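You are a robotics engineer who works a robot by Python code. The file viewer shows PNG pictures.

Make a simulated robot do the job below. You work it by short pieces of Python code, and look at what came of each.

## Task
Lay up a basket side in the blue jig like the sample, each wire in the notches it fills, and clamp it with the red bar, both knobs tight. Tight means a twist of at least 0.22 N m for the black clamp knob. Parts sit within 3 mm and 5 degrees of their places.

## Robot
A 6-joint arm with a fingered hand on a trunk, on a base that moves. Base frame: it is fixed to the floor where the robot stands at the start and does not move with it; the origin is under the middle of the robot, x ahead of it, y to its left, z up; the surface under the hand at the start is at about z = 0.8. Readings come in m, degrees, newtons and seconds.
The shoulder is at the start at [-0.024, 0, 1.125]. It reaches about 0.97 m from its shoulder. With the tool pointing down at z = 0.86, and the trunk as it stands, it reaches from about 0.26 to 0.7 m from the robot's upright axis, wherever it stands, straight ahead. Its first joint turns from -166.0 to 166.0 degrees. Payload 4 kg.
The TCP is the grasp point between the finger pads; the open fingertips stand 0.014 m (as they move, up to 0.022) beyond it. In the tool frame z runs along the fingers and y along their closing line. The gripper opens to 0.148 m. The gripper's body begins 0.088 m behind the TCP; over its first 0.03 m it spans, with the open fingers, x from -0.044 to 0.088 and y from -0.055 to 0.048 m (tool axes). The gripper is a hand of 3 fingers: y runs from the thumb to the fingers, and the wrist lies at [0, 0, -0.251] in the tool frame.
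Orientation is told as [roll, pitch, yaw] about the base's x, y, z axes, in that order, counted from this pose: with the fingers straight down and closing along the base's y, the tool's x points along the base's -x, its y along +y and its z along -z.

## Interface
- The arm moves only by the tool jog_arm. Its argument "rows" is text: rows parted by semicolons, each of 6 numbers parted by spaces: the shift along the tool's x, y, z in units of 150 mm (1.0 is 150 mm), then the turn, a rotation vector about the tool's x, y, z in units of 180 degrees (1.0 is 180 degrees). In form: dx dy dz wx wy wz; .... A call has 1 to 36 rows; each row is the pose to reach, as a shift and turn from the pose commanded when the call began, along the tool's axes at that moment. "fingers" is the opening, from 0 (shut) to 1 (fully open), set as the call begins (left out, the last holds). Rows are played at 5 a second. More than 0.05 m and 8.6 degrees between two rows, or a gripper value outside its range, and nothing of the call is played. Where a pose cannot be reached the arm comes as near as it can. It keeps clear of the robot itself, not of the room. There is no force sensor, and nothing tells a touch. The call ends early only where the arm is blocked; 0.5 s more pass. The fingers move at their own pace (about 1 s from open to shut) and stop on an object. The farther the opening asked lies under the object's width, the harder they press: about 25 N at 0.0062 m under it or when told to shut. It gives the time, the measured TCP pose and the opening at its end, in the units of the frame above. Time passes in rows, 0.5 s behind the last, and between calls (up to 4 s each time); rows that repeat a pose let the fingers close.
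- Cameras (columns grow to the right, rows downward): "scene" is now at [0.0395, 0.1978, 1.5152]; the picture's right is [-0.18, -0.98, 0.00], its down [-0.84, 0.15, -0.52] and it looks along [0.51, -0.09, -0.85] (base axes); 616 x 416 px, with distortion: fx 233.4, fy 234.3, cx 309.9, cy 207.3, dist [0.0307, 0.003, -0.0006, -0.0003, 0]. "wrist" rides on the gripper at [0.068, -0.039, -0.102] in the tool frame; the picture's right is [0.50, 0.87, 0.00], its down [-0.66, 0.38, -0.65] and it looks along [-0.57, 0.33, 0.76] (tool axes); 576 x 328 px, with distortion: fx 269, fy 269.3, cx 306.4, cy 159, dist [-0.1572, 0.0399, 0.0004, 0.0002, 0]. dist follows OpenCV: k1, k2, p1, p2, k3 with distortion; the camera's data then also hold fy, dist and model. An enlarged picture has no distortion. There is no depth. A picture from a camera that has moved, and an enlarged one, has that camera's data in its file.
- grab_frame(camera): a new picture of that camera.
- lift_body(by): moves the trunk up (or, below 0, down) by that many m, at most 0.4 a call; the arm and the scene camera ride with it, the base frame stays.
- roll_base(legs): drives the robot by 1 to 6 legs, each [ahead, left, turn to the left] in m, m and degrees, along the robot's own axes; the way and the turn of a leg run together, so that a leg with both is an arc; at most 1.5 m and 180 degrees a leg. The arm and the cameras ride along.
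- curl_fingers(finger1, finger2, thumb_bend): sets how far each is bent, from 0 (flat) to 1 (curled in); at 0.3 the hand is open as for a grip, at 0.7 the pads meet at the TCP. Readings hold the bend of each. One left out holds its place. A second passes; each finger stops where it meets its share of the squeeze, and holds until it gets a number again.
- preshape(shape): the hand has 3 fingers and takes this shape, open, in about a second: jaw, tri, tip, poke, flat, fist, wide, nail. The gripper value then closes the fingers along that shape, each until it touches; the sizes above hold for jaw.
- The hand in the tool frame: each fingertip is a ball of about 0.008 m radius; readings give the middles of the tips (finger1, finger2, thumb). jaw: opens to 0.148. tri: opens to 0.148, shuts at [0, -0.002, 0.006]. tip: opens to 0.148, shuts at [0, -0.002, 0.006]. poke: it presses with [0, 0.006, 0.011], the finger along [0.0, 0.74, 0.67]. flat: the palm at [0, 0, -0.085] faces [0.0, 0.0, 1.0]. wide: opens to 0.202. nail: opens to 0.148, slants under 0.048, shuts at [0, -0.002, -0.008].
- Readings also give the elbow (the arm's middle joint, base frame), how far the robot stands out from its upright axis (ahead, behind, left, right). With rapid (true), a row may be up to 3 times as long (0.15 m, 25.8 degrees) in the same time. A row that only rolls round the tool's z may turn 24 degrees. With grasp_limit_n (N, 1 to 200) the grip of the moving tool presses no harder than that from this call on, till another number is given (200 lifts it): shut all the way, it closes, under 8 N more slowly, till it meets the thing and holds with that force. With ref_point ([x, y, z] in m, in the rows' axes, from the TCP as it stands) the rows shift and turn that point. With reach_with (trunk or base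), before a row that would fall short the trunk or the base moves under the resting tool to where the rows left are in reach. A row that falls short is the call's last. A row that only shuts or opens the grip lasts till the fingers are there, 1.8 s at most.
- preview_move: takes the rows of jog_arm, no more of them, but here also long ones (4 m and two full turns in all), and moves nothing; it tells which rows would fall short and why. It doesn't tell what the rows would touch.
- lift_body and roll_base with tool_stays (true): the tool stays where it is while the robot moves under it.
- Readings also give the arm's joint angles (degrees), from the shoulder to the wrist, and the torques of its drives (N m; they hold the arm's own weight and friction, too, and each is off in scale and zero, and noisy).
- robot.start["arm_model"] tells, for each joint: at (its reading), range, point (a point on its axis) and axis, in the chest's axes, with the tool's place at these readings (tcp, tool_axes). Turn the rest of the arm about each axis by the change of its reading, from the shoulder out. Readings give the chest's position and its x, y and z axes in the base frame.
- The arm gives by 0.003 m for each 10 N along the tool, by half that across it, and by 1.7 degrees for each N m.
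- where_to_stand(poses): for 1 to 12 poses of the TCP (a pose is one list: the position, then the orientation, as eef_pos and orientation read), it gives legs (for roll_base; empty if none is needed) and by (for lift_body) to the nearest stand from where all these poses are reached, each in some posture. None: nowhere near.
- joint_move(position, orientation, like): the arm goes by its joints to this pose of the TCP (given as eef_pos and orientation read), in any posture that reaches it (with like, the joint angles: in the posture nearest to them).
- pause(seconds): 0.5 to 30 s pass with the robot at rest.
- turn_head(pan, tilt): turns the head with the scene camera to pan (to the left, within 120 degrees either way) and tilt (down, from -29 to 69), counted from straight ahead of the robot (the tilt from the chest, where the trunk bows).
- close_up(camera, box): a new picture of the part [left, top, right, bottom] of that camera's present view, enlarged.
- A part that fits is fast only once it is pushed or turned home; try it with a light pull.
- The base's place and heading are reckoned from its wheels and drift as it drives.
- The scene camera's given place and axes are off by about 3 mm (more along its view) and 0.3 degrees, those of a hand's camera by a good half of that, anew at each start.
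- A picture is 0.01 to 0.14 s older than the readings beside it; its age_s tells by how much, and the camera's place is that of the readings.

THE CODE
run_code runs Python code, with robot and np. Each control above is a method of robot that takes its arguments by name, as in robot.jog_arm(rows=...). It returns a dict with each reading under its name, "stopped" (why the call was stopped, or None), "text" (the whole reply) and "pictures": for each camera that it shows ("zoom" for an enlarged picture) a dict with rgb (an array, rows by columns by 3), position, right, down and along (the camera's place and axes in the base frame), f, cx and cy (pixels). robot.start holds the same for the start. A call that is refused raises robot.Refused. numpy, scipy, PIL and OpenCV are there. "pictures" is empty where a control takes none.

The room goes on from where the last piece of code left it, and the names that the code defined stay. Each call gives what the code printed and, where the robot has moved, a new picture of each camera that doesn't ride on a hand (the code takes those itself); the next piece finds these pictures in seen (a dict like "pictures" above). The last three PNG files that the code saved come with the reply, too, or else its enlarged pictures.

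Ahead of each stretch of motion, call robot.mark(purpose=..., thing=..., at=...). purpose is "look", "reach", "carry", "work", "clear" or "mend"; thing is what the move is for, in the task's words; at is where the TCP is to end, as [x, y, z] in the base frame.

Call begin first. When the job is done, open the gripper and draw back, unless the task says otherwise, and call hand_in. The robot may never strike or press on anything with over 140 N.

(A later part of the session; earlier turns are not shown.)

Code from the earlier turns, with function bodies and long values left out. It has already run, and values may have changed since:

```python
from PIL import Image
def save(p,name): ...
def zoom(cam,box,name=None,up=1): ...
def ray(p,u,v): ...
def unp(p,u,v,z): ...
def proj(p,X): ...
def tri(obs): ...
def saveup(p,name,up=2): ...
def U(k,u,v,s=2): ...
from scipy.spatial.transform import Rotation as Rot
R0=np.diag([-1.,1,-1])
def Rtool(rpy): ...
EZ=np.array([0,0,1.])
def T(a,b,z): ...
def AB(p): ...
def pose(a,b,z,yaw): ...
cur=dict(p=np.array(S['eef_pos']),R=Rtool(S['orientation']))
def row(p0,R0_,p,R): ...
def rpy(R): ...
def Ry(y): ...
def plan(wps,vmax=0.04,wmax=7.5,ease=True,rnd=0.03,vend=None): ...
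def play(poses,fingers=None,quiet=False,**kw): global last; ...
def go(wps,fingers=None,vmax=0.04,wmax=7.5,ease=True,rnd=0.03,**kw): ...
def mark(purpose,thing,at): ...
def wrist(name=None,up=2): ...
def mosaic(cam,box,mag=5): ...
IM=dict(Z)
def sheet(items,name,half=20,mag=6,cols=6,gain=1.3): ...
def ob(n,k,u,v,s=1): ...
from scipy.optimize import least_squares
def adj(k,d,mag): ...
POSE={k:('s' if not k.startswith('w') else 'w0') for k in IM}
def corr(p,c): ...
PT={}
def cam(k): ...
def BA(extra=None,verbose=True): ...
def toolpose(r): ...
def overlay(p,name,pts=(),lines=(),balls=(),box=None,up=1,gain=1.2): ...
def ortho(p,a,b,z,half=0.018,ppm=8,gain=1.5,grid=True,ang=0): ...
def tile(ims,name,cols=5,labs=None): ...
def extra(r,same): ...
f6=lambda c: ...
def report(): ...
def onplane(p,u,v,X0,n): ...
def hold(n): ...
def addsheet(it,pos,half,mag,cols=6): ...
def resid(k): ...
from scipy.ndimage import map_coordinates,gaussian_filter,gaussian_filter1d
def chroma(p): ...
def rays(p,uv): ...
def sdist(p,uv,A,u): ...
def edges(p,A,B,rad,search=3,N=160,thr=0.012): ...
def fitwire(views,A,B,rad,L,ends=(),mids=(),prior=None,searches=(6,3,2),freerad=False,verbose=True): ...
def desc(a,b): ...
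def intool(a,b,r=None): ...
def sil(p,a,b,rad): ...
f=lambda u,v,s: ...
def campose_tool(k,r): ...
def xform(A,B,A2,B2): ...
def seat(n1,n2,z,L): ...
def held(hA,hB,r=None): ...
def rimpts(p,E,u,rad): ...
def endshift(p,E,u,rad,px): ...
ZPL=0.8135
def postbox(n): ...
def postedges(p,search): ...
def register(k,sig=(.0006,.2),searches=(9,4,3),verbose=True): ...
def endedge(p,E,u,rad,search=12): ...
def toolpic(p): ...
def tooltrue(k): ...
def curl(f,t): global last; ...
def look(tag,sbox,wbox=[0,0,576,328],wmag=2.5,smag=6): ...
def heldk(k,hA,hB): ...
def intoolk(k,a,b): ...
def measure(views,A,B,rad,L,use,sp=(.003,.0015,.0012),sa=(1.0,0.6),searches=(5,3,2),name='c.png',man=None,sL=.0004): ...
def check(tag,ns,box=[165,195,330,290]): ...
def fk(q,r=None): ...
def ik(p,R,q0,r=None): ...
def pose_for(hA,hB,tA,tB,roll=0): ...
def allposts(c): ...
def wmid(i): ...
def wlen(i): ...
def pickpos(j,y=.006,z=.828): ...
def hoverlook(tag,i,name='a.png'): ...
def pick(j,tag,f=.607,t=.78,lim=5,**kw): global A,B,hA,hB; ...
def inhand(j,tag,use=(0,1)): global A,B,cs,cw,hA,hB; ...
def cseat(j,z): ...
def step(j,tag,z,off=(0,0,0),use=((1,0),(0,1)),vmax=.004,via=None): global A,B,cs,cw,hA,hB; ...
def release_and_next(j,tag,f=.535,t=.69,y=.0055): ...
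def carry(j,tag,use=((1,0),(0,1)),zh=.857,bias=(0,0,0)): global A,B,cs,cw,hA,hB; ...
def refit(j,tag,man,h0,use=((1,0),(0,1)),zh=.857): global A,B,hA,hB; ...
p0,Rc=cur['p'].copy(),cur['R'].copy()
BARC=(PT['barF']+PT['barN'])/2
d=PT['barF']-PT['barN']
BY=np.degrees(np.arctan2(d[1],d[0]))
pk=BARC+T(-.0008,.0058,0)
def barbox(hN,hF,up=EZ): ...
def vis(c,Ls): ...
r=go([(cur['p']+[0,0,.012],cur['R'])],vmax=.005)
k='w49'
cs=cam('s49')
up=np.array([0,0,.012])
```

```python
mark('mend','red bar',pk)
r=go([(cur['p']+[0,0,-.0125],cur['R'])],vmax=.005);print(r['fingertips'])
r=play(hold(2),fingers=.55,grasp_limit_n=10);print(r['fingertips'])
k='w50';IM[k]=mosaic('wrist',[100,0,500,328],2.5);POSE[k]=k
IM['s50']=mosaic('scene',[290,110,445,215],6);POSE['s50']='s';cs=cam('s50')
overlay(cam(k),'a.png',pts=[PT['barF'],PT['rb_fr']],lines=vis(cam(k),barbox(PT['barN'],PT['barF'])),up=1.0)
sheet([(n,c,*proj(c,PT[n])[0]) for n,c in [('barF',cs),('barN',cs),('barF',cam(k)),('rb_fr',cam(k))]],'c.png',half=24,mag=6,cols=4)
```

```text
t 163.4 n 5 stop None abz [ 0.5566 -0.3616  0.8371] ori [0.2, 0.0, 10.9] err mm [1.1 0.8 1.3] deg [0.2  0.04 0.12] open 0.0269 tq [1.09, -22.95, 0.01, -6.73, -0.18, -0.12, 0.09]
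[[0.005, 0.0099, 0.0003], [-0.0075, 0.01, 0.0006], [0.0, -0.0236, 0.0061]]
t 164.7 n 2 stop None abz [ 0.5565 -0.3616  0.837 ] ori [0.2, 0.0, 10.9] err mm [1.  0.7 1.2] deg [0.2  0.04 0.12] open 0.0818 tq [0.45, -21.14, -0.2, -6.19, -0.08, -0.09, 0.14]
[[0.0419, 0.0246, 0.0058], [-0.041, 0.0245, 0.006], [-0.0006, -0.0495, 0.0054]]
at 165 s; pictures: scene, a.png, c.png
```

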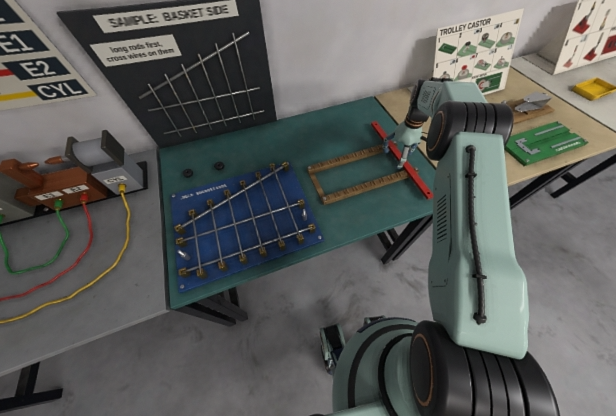

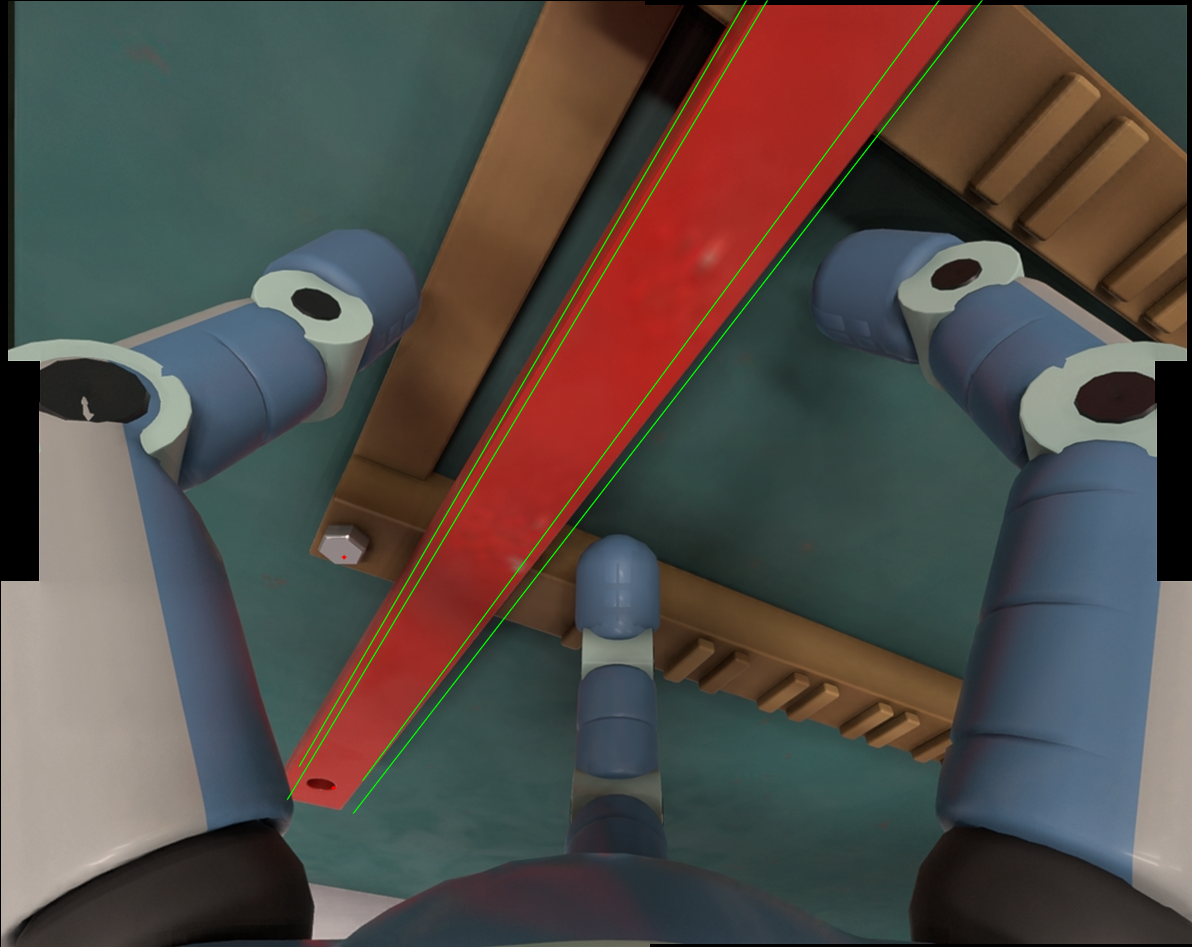

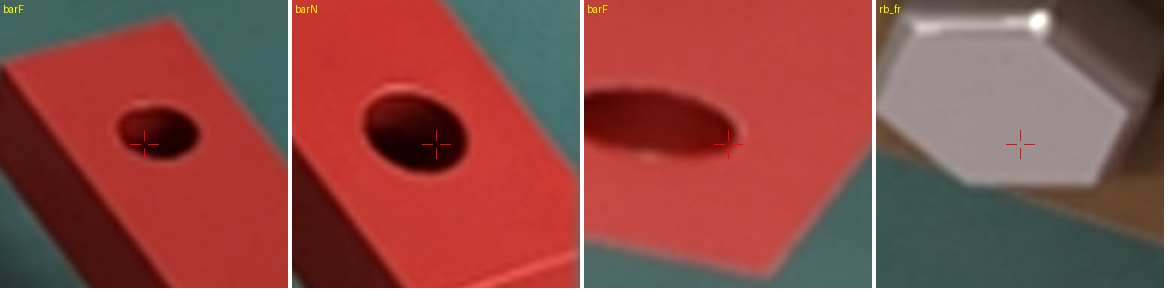

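```python
bF=unp(cs,*(proj(cs,PT['barF'])[0]+np.array([14,-12])/6),.8353);bN=unp(cs,*(proj(cs,PT['barN'])[0]+np.array([-20,-12])/6),.8353)
BARC=(bF+bN)/2;d=bF-bN;BY=np.degrees(np.arctan2(d[1],d[0]));print(AB(bF),AB(bN),AB(BARC),BY,np.linalg.norm(d))
pk=BARC+T(-.0008,-.002-.0005,0);pk[2]=.8345
r=go([(pk,Ry(BY))],vmax=.006)
r=curl(.56,.72)
tp=np.array(r['fingertips'])
k='w51';IM[k]=mosaic('wrist',[100,0,500,328],2.5);POSE[k]=k
overlay(cam(k),'a.png',pts=[bF],lines=vis(cam(k),barbox(bN,bF)),up=1.0)
```

```text
[ 0.7478 -0.37    0.8353] [ 0.3677 -0.3676  0.8353] [ 0.5577 -0.3688  0.8353] 10.240277241736143 0.3801450284723652
t 165.8 n 4 stop None abz [ 0.5582 -0.3701  0.8345] ori [0.2, 0.1, 10.5] err mm [1.3 1.2 0. ] deg [0.18 0.13 0.26] open 0.0819 tq [0.31, -21.81, 0.21, -6.4, -0.09, -0.17, 0.13]
curl t 167.1 [[0.0291, 0.0162, 0.0057], [-0.0274, 0.0164, 0.0047], [-0.0006, -0.0306, 0.0101]] [0.56, 0.57, 0.62] 0.0409 None
at 167 s; pictures: scene, a.png
```

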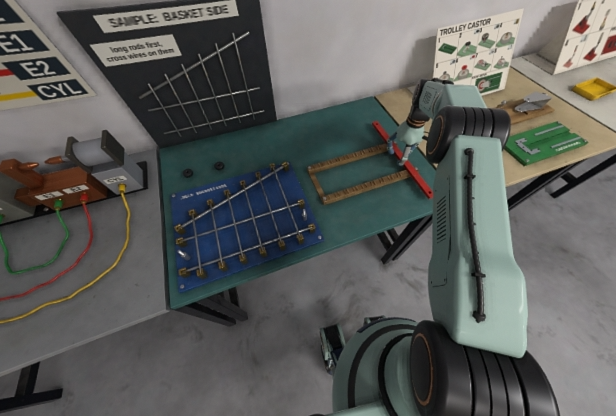

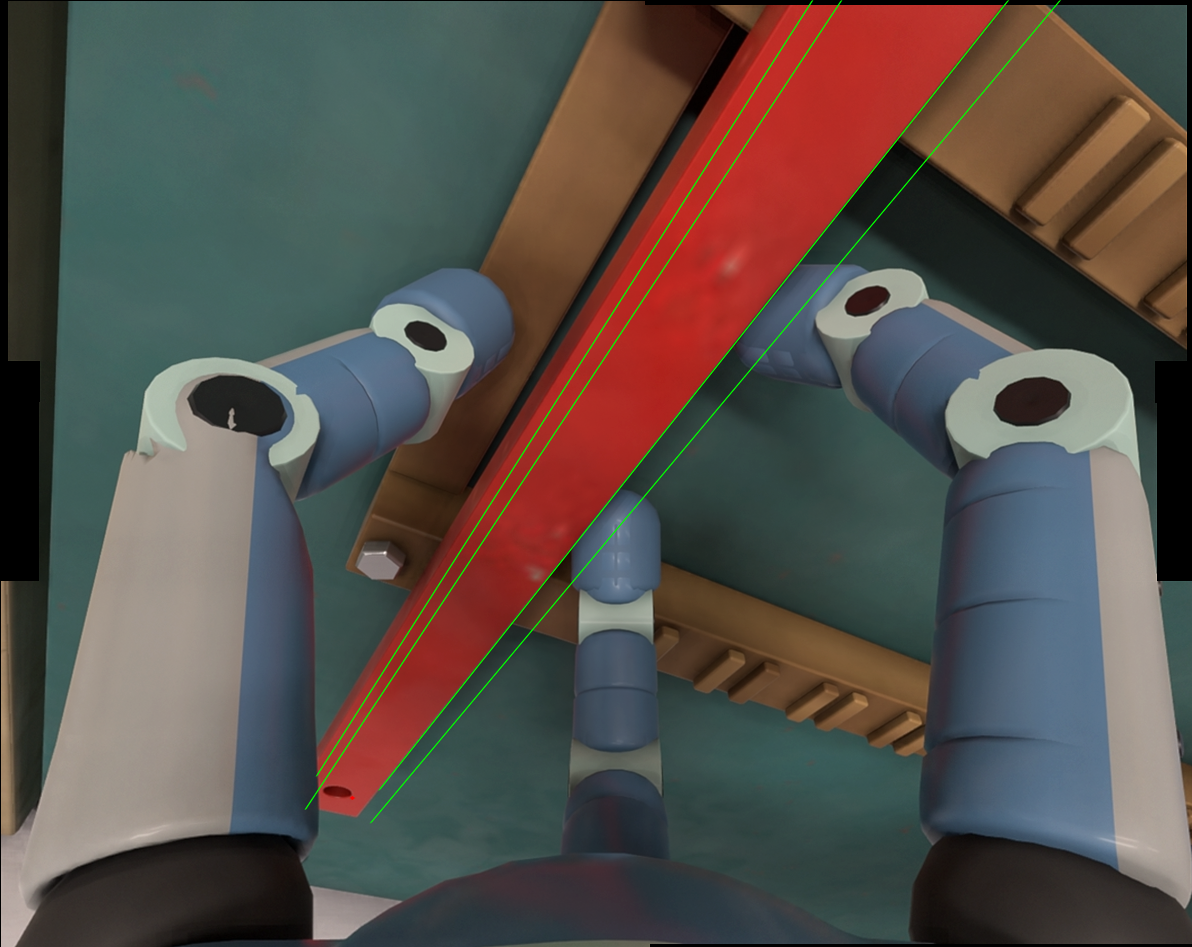

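```python
r=robot.pause(seconds=1.0);last=r;print(r['fingertips'],r['bend'],r['joint torques'])
k='w52';IM[k]=mosaic('wrist',[100,0,500,328],2.5);POSE[k]=k
overlay(cam(k),'a.png',pts=[bF],lines=vis(cam(k),barbox(bN,bF)),up=1.0)
```

```text
[[0.0327, 0.0209, 0.0062], [-0.0306, 0.0189, 0.0063], [-0.0005, -0.0161, 0.0077]] [0.54, 0.55, 0.68] [0.39, -21.8, 0.24, -7.18, -0.02, -0.03, 0.12]
at 168 s; pictures: scene, a.png
```

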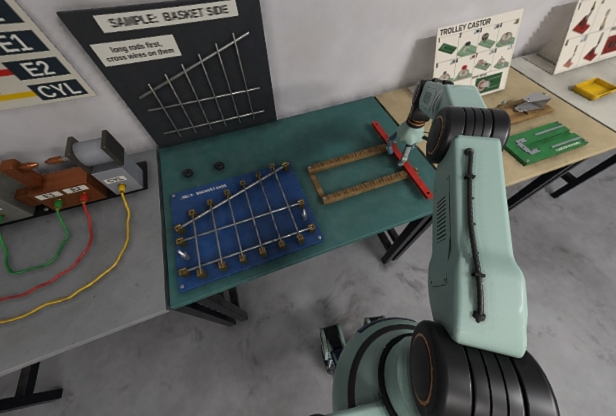

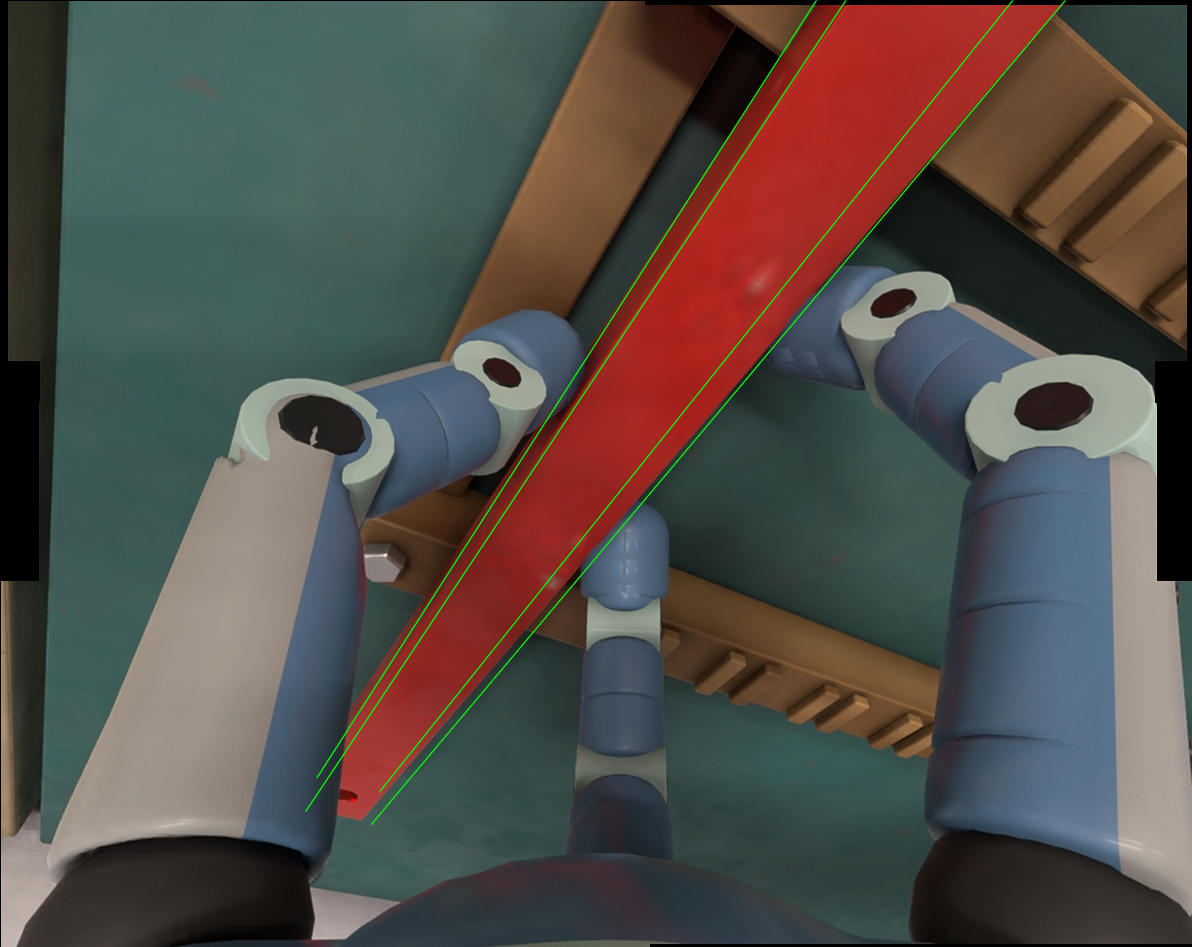

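```python
mark('carry','red bar',T(.433,.26,.858))
r=go([(cur['p']+[0,0,.02],cur['R'])],vmax=.008);print(r['fingertips'],r['bend'])
k='w53';IM[k]=mosaic('wrist',[100,0,500,328],2.5);POSE[k]=k
IM['s53']=mosaic('scene',[290,105,445,215],6);POSE['s53']='s';cs=cam('s53');cw=cam(k)
up=np.array([0,0,.02])
overlay(cw,'a.png',pts=[bF+up],lines=vis(cw,barbox(bN+up,bF+up)),up=1.0)
overlay(cs,'b.png',pts=[bF+up,bN+up],box=[450,0,920,620],up=2)
```

```text
t 169.4 n 5 stop None abz [ 0.5585 -0.3713  0.8544] ori [0.2, 0.0, 10.5] err mm [ 1.6  0.  -0.1] deg [0.2  0.04 0.26] open 0.0322 tq [0.86, -23.38, 0.04, -8.19, -0.1, -0.01, 0.13]
[[0.0314, 0.02, 0.0056], [-0.0287, 0.019, 0.0068], [-0.0005, -0.0161, 0.0077]] [0.54, 0.55, 0.68]
at 169 s; pictures: scene, a.png, b.png
```

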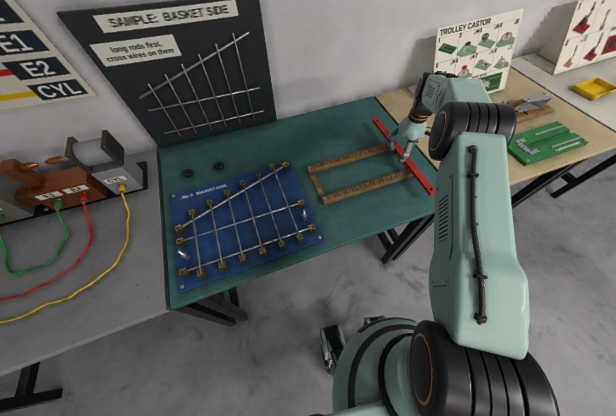

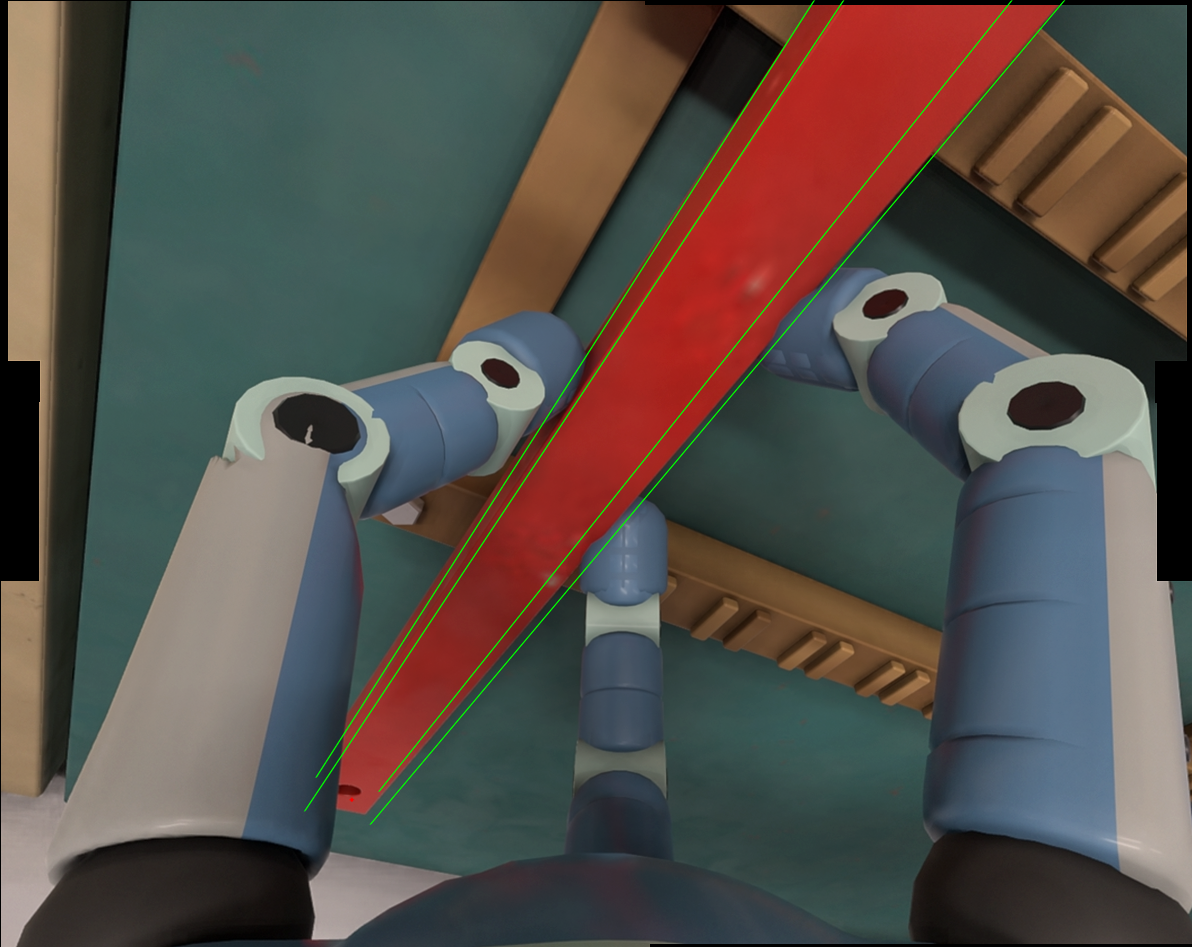

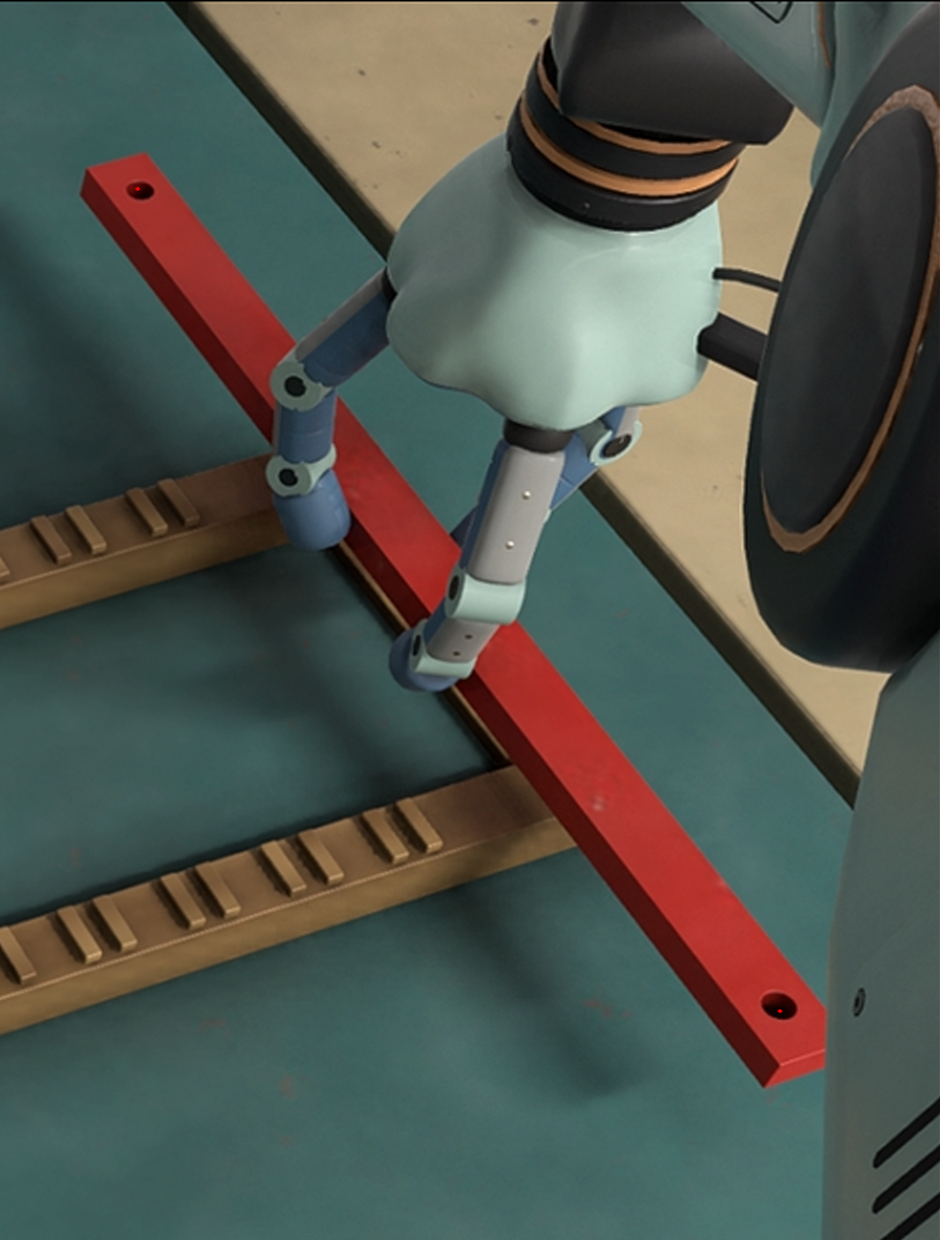

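```python
_rd={}
def redl(p):
    key=id(p['rgb'])
    if key not in _rd:
        im=gaussian_filter(np.asarray(p['rgb'],np.float32),(.6,.6,0));s=im.sum(2)+15
        _rd[key]=(p['rgb'],(im[...,0]-np.maximum(im[...,1],im[...,2]))/s,np.log(im[...,0]+10),np.asarray(p['rgb']).sum(2)>0)
    return _rd[key][1:]
BD=np.array([.208,.012,.006,.1902,.0048])   # half length, half width, half height, hole offset, hole radius
def barfeat(p,c,R,D,search):
    rd,lu,ok=redl(p);H,W=ok.shape;out=[];o=R.T@(p['position']-c)
    def prof(img,q,nn,t,s):
        pts=q+s[:,None]*nn
        if pts.min()<3 or pts[:,0].max()>W-4 or pts[:,1].max()>H-4 or not ok[pts[:,1].astype(int),pts[:,0].astype(int)].all(): return None,None
        return np.mean([map_coordinates(img,(pts+k*t).T[::-1],order=1) for k in (-1,0,1)],0),pts
    s=np.arange(-search-2,search+2.01,.25)
    for ax in range(3):
        i,j=[a for a in range(3) if a!=ax]
        for si in (1,-1):
            for sj in (1,-1):
                vi,vj=si*o[i]>D[i],sj*o[j]>D[j]
                if not(vi or vj): continue
                for f in np.linspace(-.9,.9,[50,4,2][ax]):
                    m=np.zeros(3);m[ax]=f*(1 if ax==0 else .7);m[i]=si;m[j]=sj;X=c+R@(m*D[:3])
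                    if (X-p['position'])@p['along']<.04: continue
                    m0=np.zeros(3);m0[ax]=m[ax]
                    q=proj(p,np.array([X,X+R[:,ax]*1e-3,c+R@(m0*D[:3])]));t=q[1]-q[0];t/=np.linalg.norm(t);nn=np.array([-t[1],t[0]]);nn*=np.sign(nn@(q[0]-q[2]))
                    pr,pts=prof(rd,q[0],nn,t,s)
                    if pr is None: continue
                    if vi and vj:
                        if pr.min()<.25: continue
                        pl,_=prof(lu,q[0],nn,t,s);g=np.abs(gaussian_filter1d(pl,3,order=1));k=np.argmax(g)
                        if 7<k<len(s)-8 and g[k]>.006: out.append((0,*m,*pts[k],*nn))
                    else:
                        g=-gaussian_filter1d(pr,2,order=1);k=np.argmax(g)
                        if 7<k<len(s)-8 and pr[k-8]>.25 and pr[k+8]<.2: out.append((0,*m,*pts[k],*nn))
    for sx in (1,-1):
        for th in np.linspace(0,2*np.pi,20,endpoint=False):
            ce=c+R@np.array([sx*D[3],0,D[2]]);e=R@np.array([np.cos(th),np.sin(th),0]);X=ce+e*D[4]
            if (X-p['position'])@p['along']<.04: continue
            q=proj(p,np.array([X,X+np.cross(R[:,2],e)*1e-4,ce]));t=q[1]-q[0];t/=np.linalg.norm(t);nn=np.array([-t[1],t[0]]);nn*=np.sign(nn@(q[0]-q[2]))
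            s2=np.arange(-min(search,3)-2,min(search,3)+2.01,.25);pl,pts=prof(lu,q[0],nn,t,s2)
            if pl is None: continue
            pr,_=prof(rd,q[0],nn,t,s2);g=gaussian_filter1d(np.exp(pl-pl[-1]),2,order=1);k=np.argmax(g)
            if 4<k<len(s2)-5 and g[k]>.015 and pr[-1]>.3: out.append((sx,np.cos(th),np.sin(th),0,*pts[k],*nn))
    return np.array(out).reshape(-1,8)
def fitbar(views,c0,R0b,searches=(12,6,3,2),sp=.003,sa=(4,1,1),freeD=False):
    sc=np.r_[[sp]*3,np.radians(sa),[(.001 if freeD else 1e-5)]*5];x=np.zeros(11)
    def un(x): return c0+R0b@x[:3],R0b@Rot.from_rotvec(x[3:6]).as_matrix(),BD+x[6:]
    def res(x):
        c,R,D=un(x);r=[x/sc]
        for p,E in F:
            if not len(E): continue
            hole=E[:,0]!=0;L=np.where(hole[:,None],np.c_[E[:,0]*D[3]+E[:,1]*D[4],E[:,2]*D[4],np.full(len(E),D[2])],E[:,1:4]*D[:3])
            d=((proj(p,c+L@R.T)-E[:,4:6])*E[:,6:]).sum(1)/(1.2 if p['cam']=='wrist' else .6);r.append(np.sign(d)*np.sqrt(np.log1p(d*d))*np.where(hole,.8,.5))
        return np.concatenate(r)
    for s in searches:
        F=[(p,barfeat(p,*un(x),s)) for p in views];o=least_squares(res,x,x_scale=sc);x=o.x
    sd=np.sqrt(np.diag(np.linalg.inv(o.jac.T@o.jac)));c,R,D=un(x)
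    print('  bar dx',(x[:3]*1e3).round(1),np.degrees(x[3:6]).round(2),'sd',(sd[:3]*1e3).round(2),np.degrees(sd[3:6]).round(2),'n',[(len(E),int((E[:,0]!=0).sum())) for p,E in F],'cost',round(o.cost,1),'D',D)
    print('  centre',AB(c),'rpy',Rot.from_matrix(R).as_euler('xyz',degrees=True).round(2),'holes(bottom)',AB(c+R@[-D[3],0,-D[2]]),AB(c+R@[D[3],0,-D[2]]))
    return c,R,D
def barlines(c,R,D=None):
    D=BD if D is None else D;Ls=[]
    for sy in(1,-1):
        for sz in(1,-1): Ls.append([c+R@(np.array([t,sy,sz])*D[:3]) for t in np.linspace(-1,1,40)])
    for sx in(1,-1):
        Ls.append([c+R@(np.array([sx,a,b])*D[:3]) for a,b in((1,1),(1,-1),(-1,-1),(-1,1),(1,1))])
        Ls.append([c+R@np.array([sx*D[3]+D[4]*np.cos(t),D[4]*np.sin(t),D[2]]) for t in np.linspace(0,2*np.pi,24)])
    return Ls
def vis(c,Ls): return [l for l in [[x for x in L if (x-c['position'])@c['along']>.03] for L in Ls] if len(l)>1]
Rb=Rot.from_euler('z',BY,degrees=True).as_matrix();cb=(bN+bF)/2+up-[0,0,.006]
cb,Rb,D=fitbar([cw,cs],cb,Rb,freeD=True)
overlay(cw,'a.png',lines=vis(cw,barlines(cb,Rb,D)),up=1.0)
overlay(cs,'b.png',lines=barlines(cb,Rb,D),box=[450,0,920,620],up=2)
```

```text
bar dx [ 1.  -1.  -0.1] [-1.12  0.73 -0.51] sd [0.15 0.06 0.12] [0.47 0.04 0.04] n [(98, 13), (172, 40)] cost 8.4 D [0.2083 0.0119 0.0055 0.1905 0.0048]
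  centre [ 0.5588 -0.3698  0.8492] rpy [-1.12  0.73  9.72] holes(bottom) [ 0.3683 -0.367   0.8462] [ 0.7491 -0.3728  0.8413]
at 169 s; pictures: a.png, b.png
```

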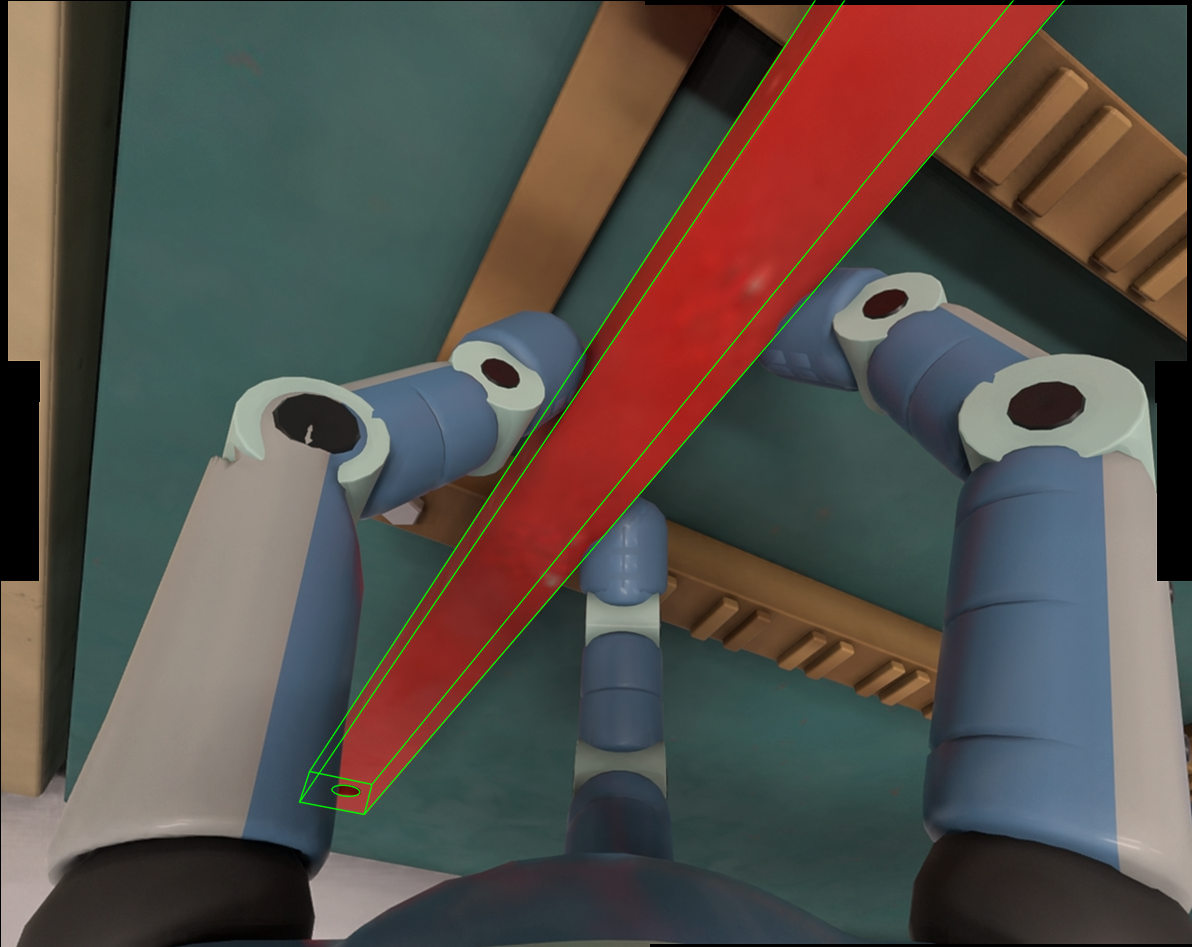

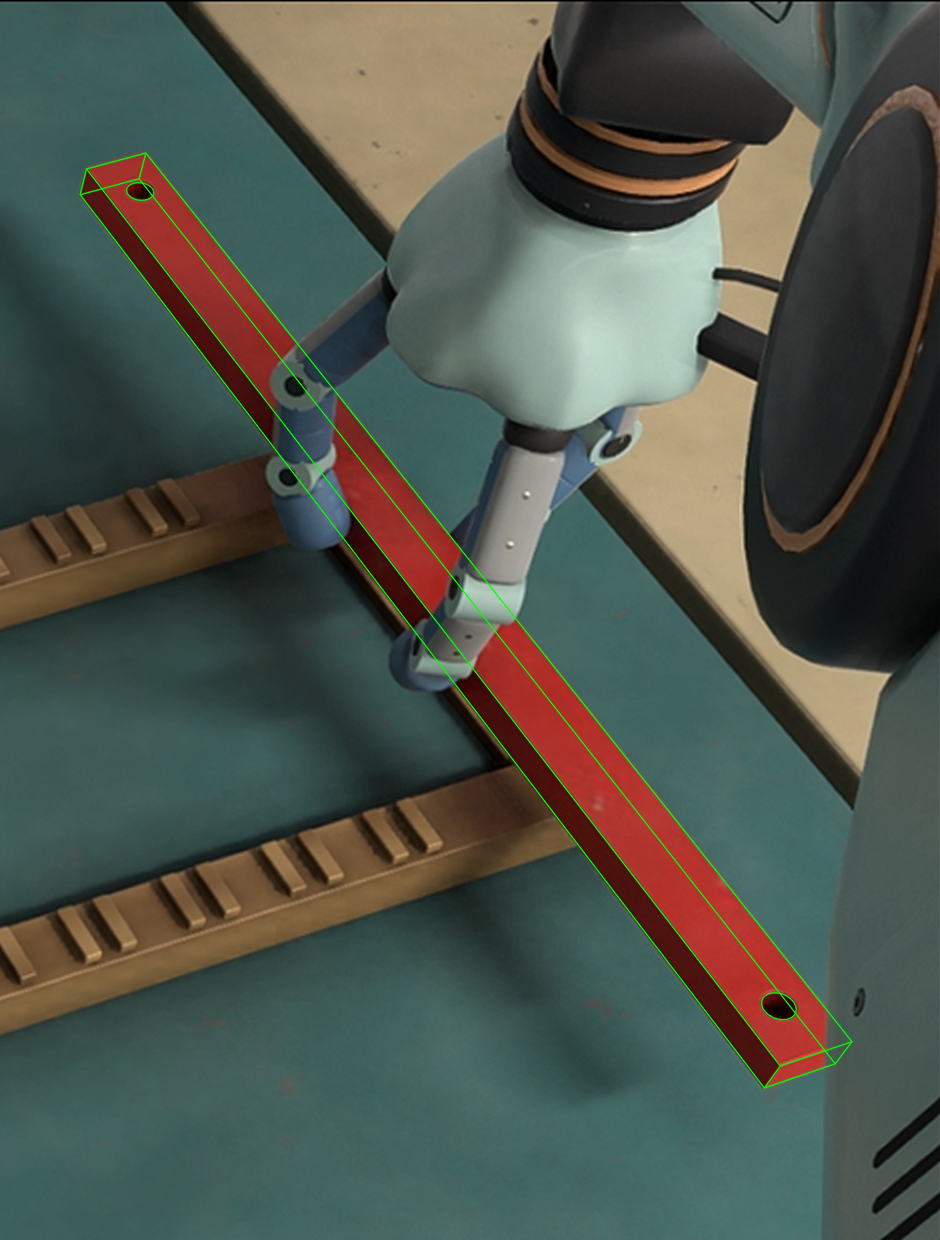

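```python
BD=np.array([.2082,.0119,.0056,.1904,.0048])
print(AB(PT['sR']),AB(PT['sL']),np.linalg.norm(PT['sR']-PT['sL']))
def circ(c,r,n=24): return [c+r*np.array([np.cos(t),np.sin(t),0]) for t in np.linspace(0,2*np.pi,n)]
def studlines(s): return [circ(s,.003),circ(s-[0,0,.001],.004),circ(np.array([s[0],s[1],.846]),.008),circ(np.array([s[0],s[1],ZPL]),.008)]
ims=[]
for k,n,h in [('s47','sL',45),('s47','sR',45),('w1','sR',150),('w13','sR',90)]:
    c=cam(k);uv=proj(c,PT[n]-[0,0,.02])[0];ims.append(Image.fromarray(overlay(c,None,lines=studlines(PT[n]),box=[uv[0]-h,uv[1]-h,uv[0]+h,uv[1]+h],up=350/2/h)).resize((350,350)))
tile(ims,'c.png',4)
p,R=tooltrue('w53');hc,hR=R.T@(cb-p),R.T@Rb;print(hc,Rot.from_matrix(R0@hR).as_euler('xyz',degrees=True))
```

```text
[0.4353 0.0697 0.8731] [0.4339 0.4506 0.8731] 0.3809463110553726
[-0.0002  0.0003  0.0037] [-1.1753  0.6468 -0.7697]
at 169 s; pictures: c.png
```

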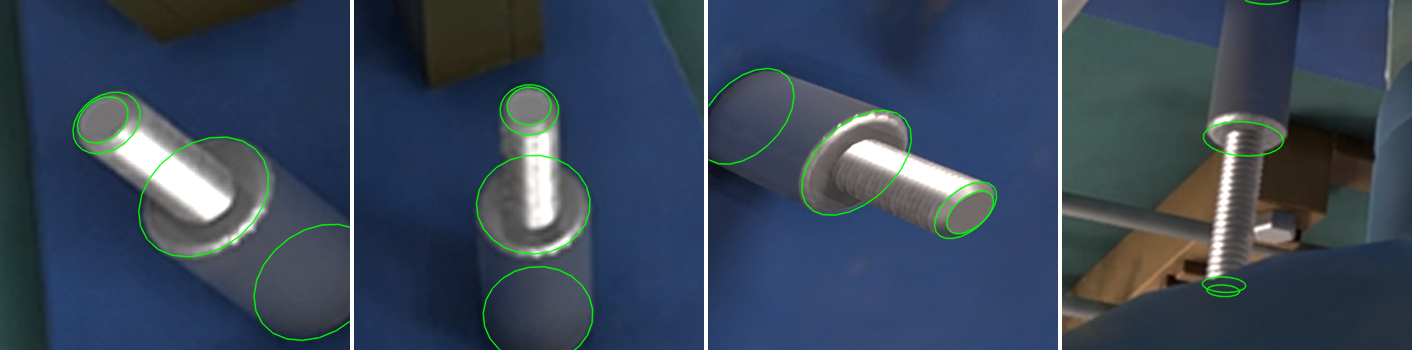

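```python
SM=(PT['sR']+PT['sL'])/2;d=PT['sR']-PT['sL'];SY=np.degrees(np.arctan2(d[1],d[0]));print(AB(SM),SY)
RbT=Rot.from_euler('z',SY,degrees=True).as_matrix()
def barpose(zb,R=None):
    R=RbT if R is None else R
    Rt=R@hR.T;return np.array([SM[0],SM[1],zb+.006])-Rt@hc,Rt
pH,RH=barpose(.8815);pH=pH+T(.0007,-.0009,0)
p0=cur['p']
r=go([(np.array([p0[0],p0[1],.915]),cur['R']),(np.array([pH[0],pH[1],.92]),RH),(pH,RH)],vmax=.033,wmax=5.0,rnd=.035)
print(r['fingertips'],r['bend'])
cw,cs=look('54',[160,180,330,275])
p,R=tooltrue('w54');cb,Rb=p+R@hc,R@hR
def barstate(tag,**kw):
    global cb,Rb,hc,hR
    p,R=tooltrue('w'+tag);cb,Rb=p+R@hc,R@hR
    cb,Rb,D=fitbar([cw,cs],cb,Rb,**kw);hc,hR=R.T@(cb-p),R.T@Rb
    print('  hand',hc,Rot.from_matrix(R0@hR).as_euler('xyz',degrees=True),'true-cmd',np.round(AB(p-cur['p'])*1e3,1))
    print('  hole bottoms - stud tops: L',np.round(AB(cb+Rb@[-D[3],0,-D[2]]-PT['sL'])*1e3,1),'R',np.round(AB(cb+Rb@[D[3],0,-D[2]]-PT['sR'])*1e3,1))
    overlay(cw,'a.png',pts=allposts(cw),lines=vis(cw,barlines(cb,Rb)),up=.8,gain=1.4)
    overlay(cs,'b.png',lines=barlines(cb,Rb),up=1.4)
barstate('54',sp=.0015,sa=(2,.7,.7))
```

```text
[0.4346 0.2601 0.8731] -79.18820800683527
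t 174.8 n 25 stop None abz [0.4352 0.2598 0.89  ] ori [1.0, -0.8, -78.3] err mm [ 0.3  0.3 -1.2] deg [-0.17  0.14  0.13] open 0.0316 tq [-1.62, -18.01, -0.17, -5.94, 0.04, -0.08, 0.07]
[[0.0301, 0.0189, 0.0067], [-0.0297, 0.0192, 0.0062], [-0.0005, -0.0161, 0.0077]] [0.55, 0.56, 0.67]
  reg w54 108 [-0.1   0.79  0.03  0.19  0.07 -0.06] med 0.25 mad 0.5
  reg s54 143 [ 0.03  0.14  0.3  -0.01  0.01 -0.01] med -0.01 mad 0.25
  bar dx [ 0.1  0.1 -1.5] [ 1.41 -0.26  0.28] sd [0.13 0.1  0.17] [0.6  0.07 0.05] n [(82, 14), (183, 40)] cost 21.0 D [0.2082 0.0119 0.0056 0.1904 0.0048]
  centre [0.4349 0.2591 0.8848] rpy [  1.1   -0.23 -78.67] holes(bottom) [0.4326 0.4494 0.8784] [0.4375 0.0687 0.8799]
  hand [-0.0003  0.0004  0.0052] [ 0.2345  0.3881 -0.4899] true-cmd [-0.5 -0.  -1.2]
  hole bottoms - stud tops: L [-1.3 -1.2  5.3] R [ 2.2 -1.   6.8]
at 175 s; pictures: scene, a.png, b.png
```

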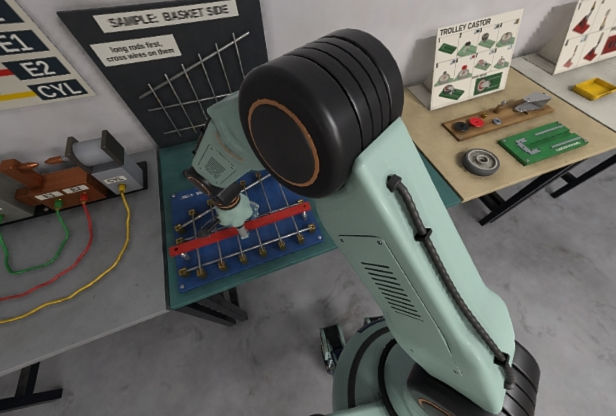

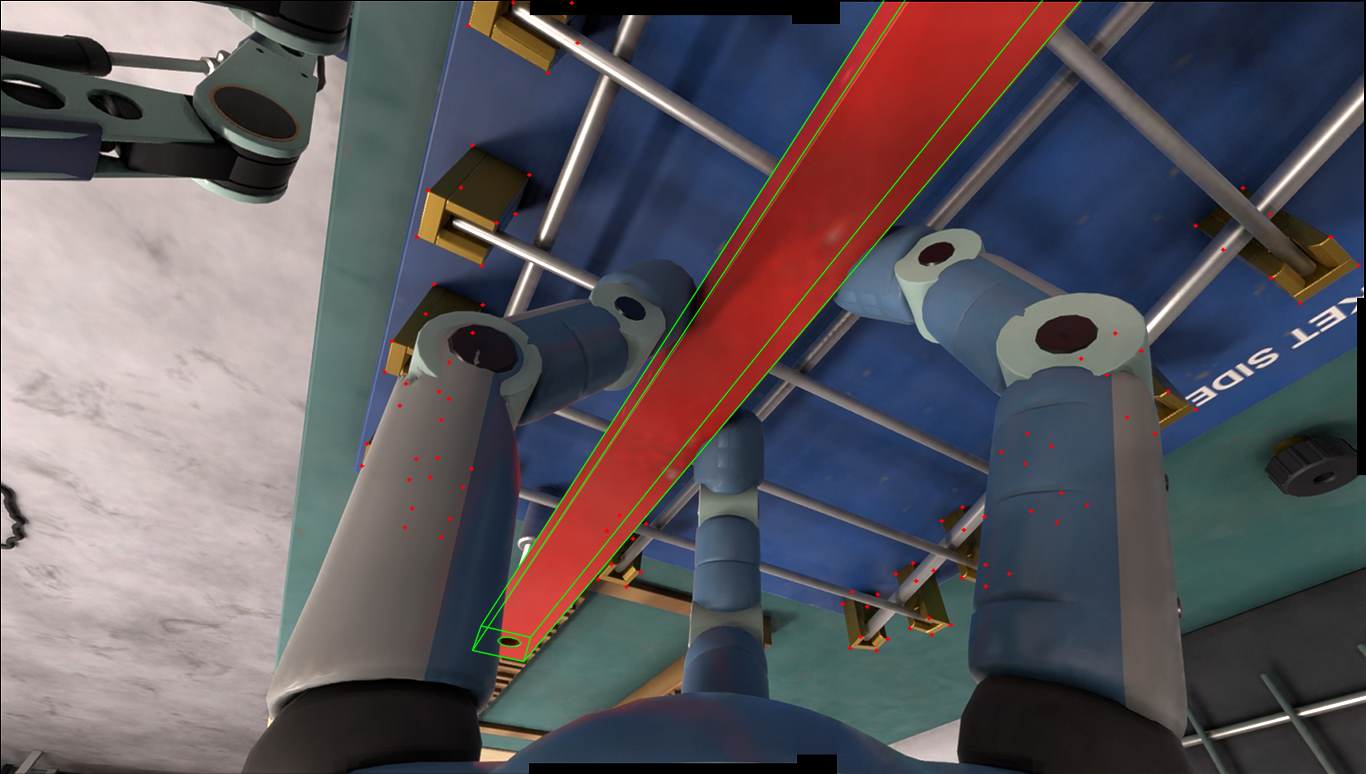

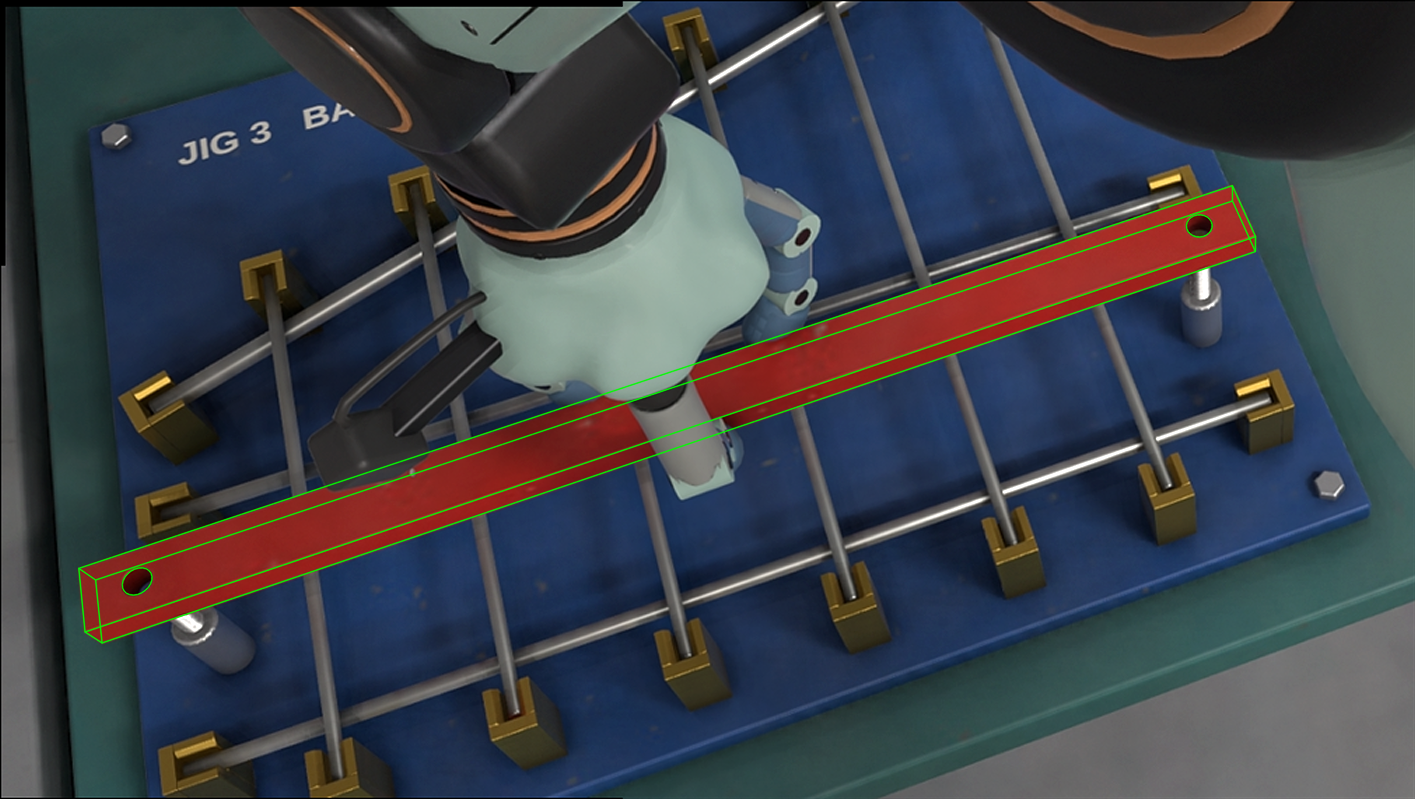

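```python
def barmove(zb,off=(0,0,0),gain=1.):
    Q=RbT@Rb.T;ct=np.array([SM[0],SM[1],zb+.006])+T(*off)
    return ct+Q@(cur['p']-cb),Q@cur['R']
r=go([barmove(.8752)],vmax=.003);print(r['fingertips'])
cw,cs=look('55',[160,180,330,275])
barstate('55',sp=.001,sa=(1,.4,.4),searches=(6,3,2))
```

```text
t 175.9 n 4 stop None abz [0.4339 0.2611 0.8856] ori [-0.2, -0.4, -78.8] err mm [-0.7  0.7 -2. ] deg [-0.02  0.27  0.14] open 0.0316 tq [-2.34, -17.15, 0.15, -5.71, -0.06, -0.07, 0.12]
[[0.0301, 0.0189, 0.0067], [-0.0297, 0.0192, 0.0062], [-0.0005, -0.0161, 0.0077]]
  reg w55 102 [-0.12  0.94 -1.21  0.08  0.04 -0.12] med 0.24 mad 0.5
  reg s55 141 [ 0.04  0.13  0.23 -0.01  0.01 -0.  ] med -0.02 mad 0.25
  bar dx [-0.1  0.  -0.2] [ 0.08 -0.05  0.  ] sd [0.12 0.1  0.17] [0.55 0.07 0.04] n [(77, 14), (185, 40)] cost 20.9 D [0.2082 0.0119 0.0056 0.1904 0.0048]
  centre [0.4341 0.2607 0.8818] rpy [  0.15   0.06 -79.12] holes(bottom) [0.4332 0.4512 0.8764] [0.435  0.0703 0.876 ]
  hand [-0.0002  0.0004  0.0053] [ 0.3136  0.3359 -0.4897] true-cmd [-1.   0.5 -0.5]
  hole bottoms - stud tops: L [-0.7  0.5  3.3] R [-0.3  0.7  2.9]
at 176 s; pictures: scene, a.png, b.png
```

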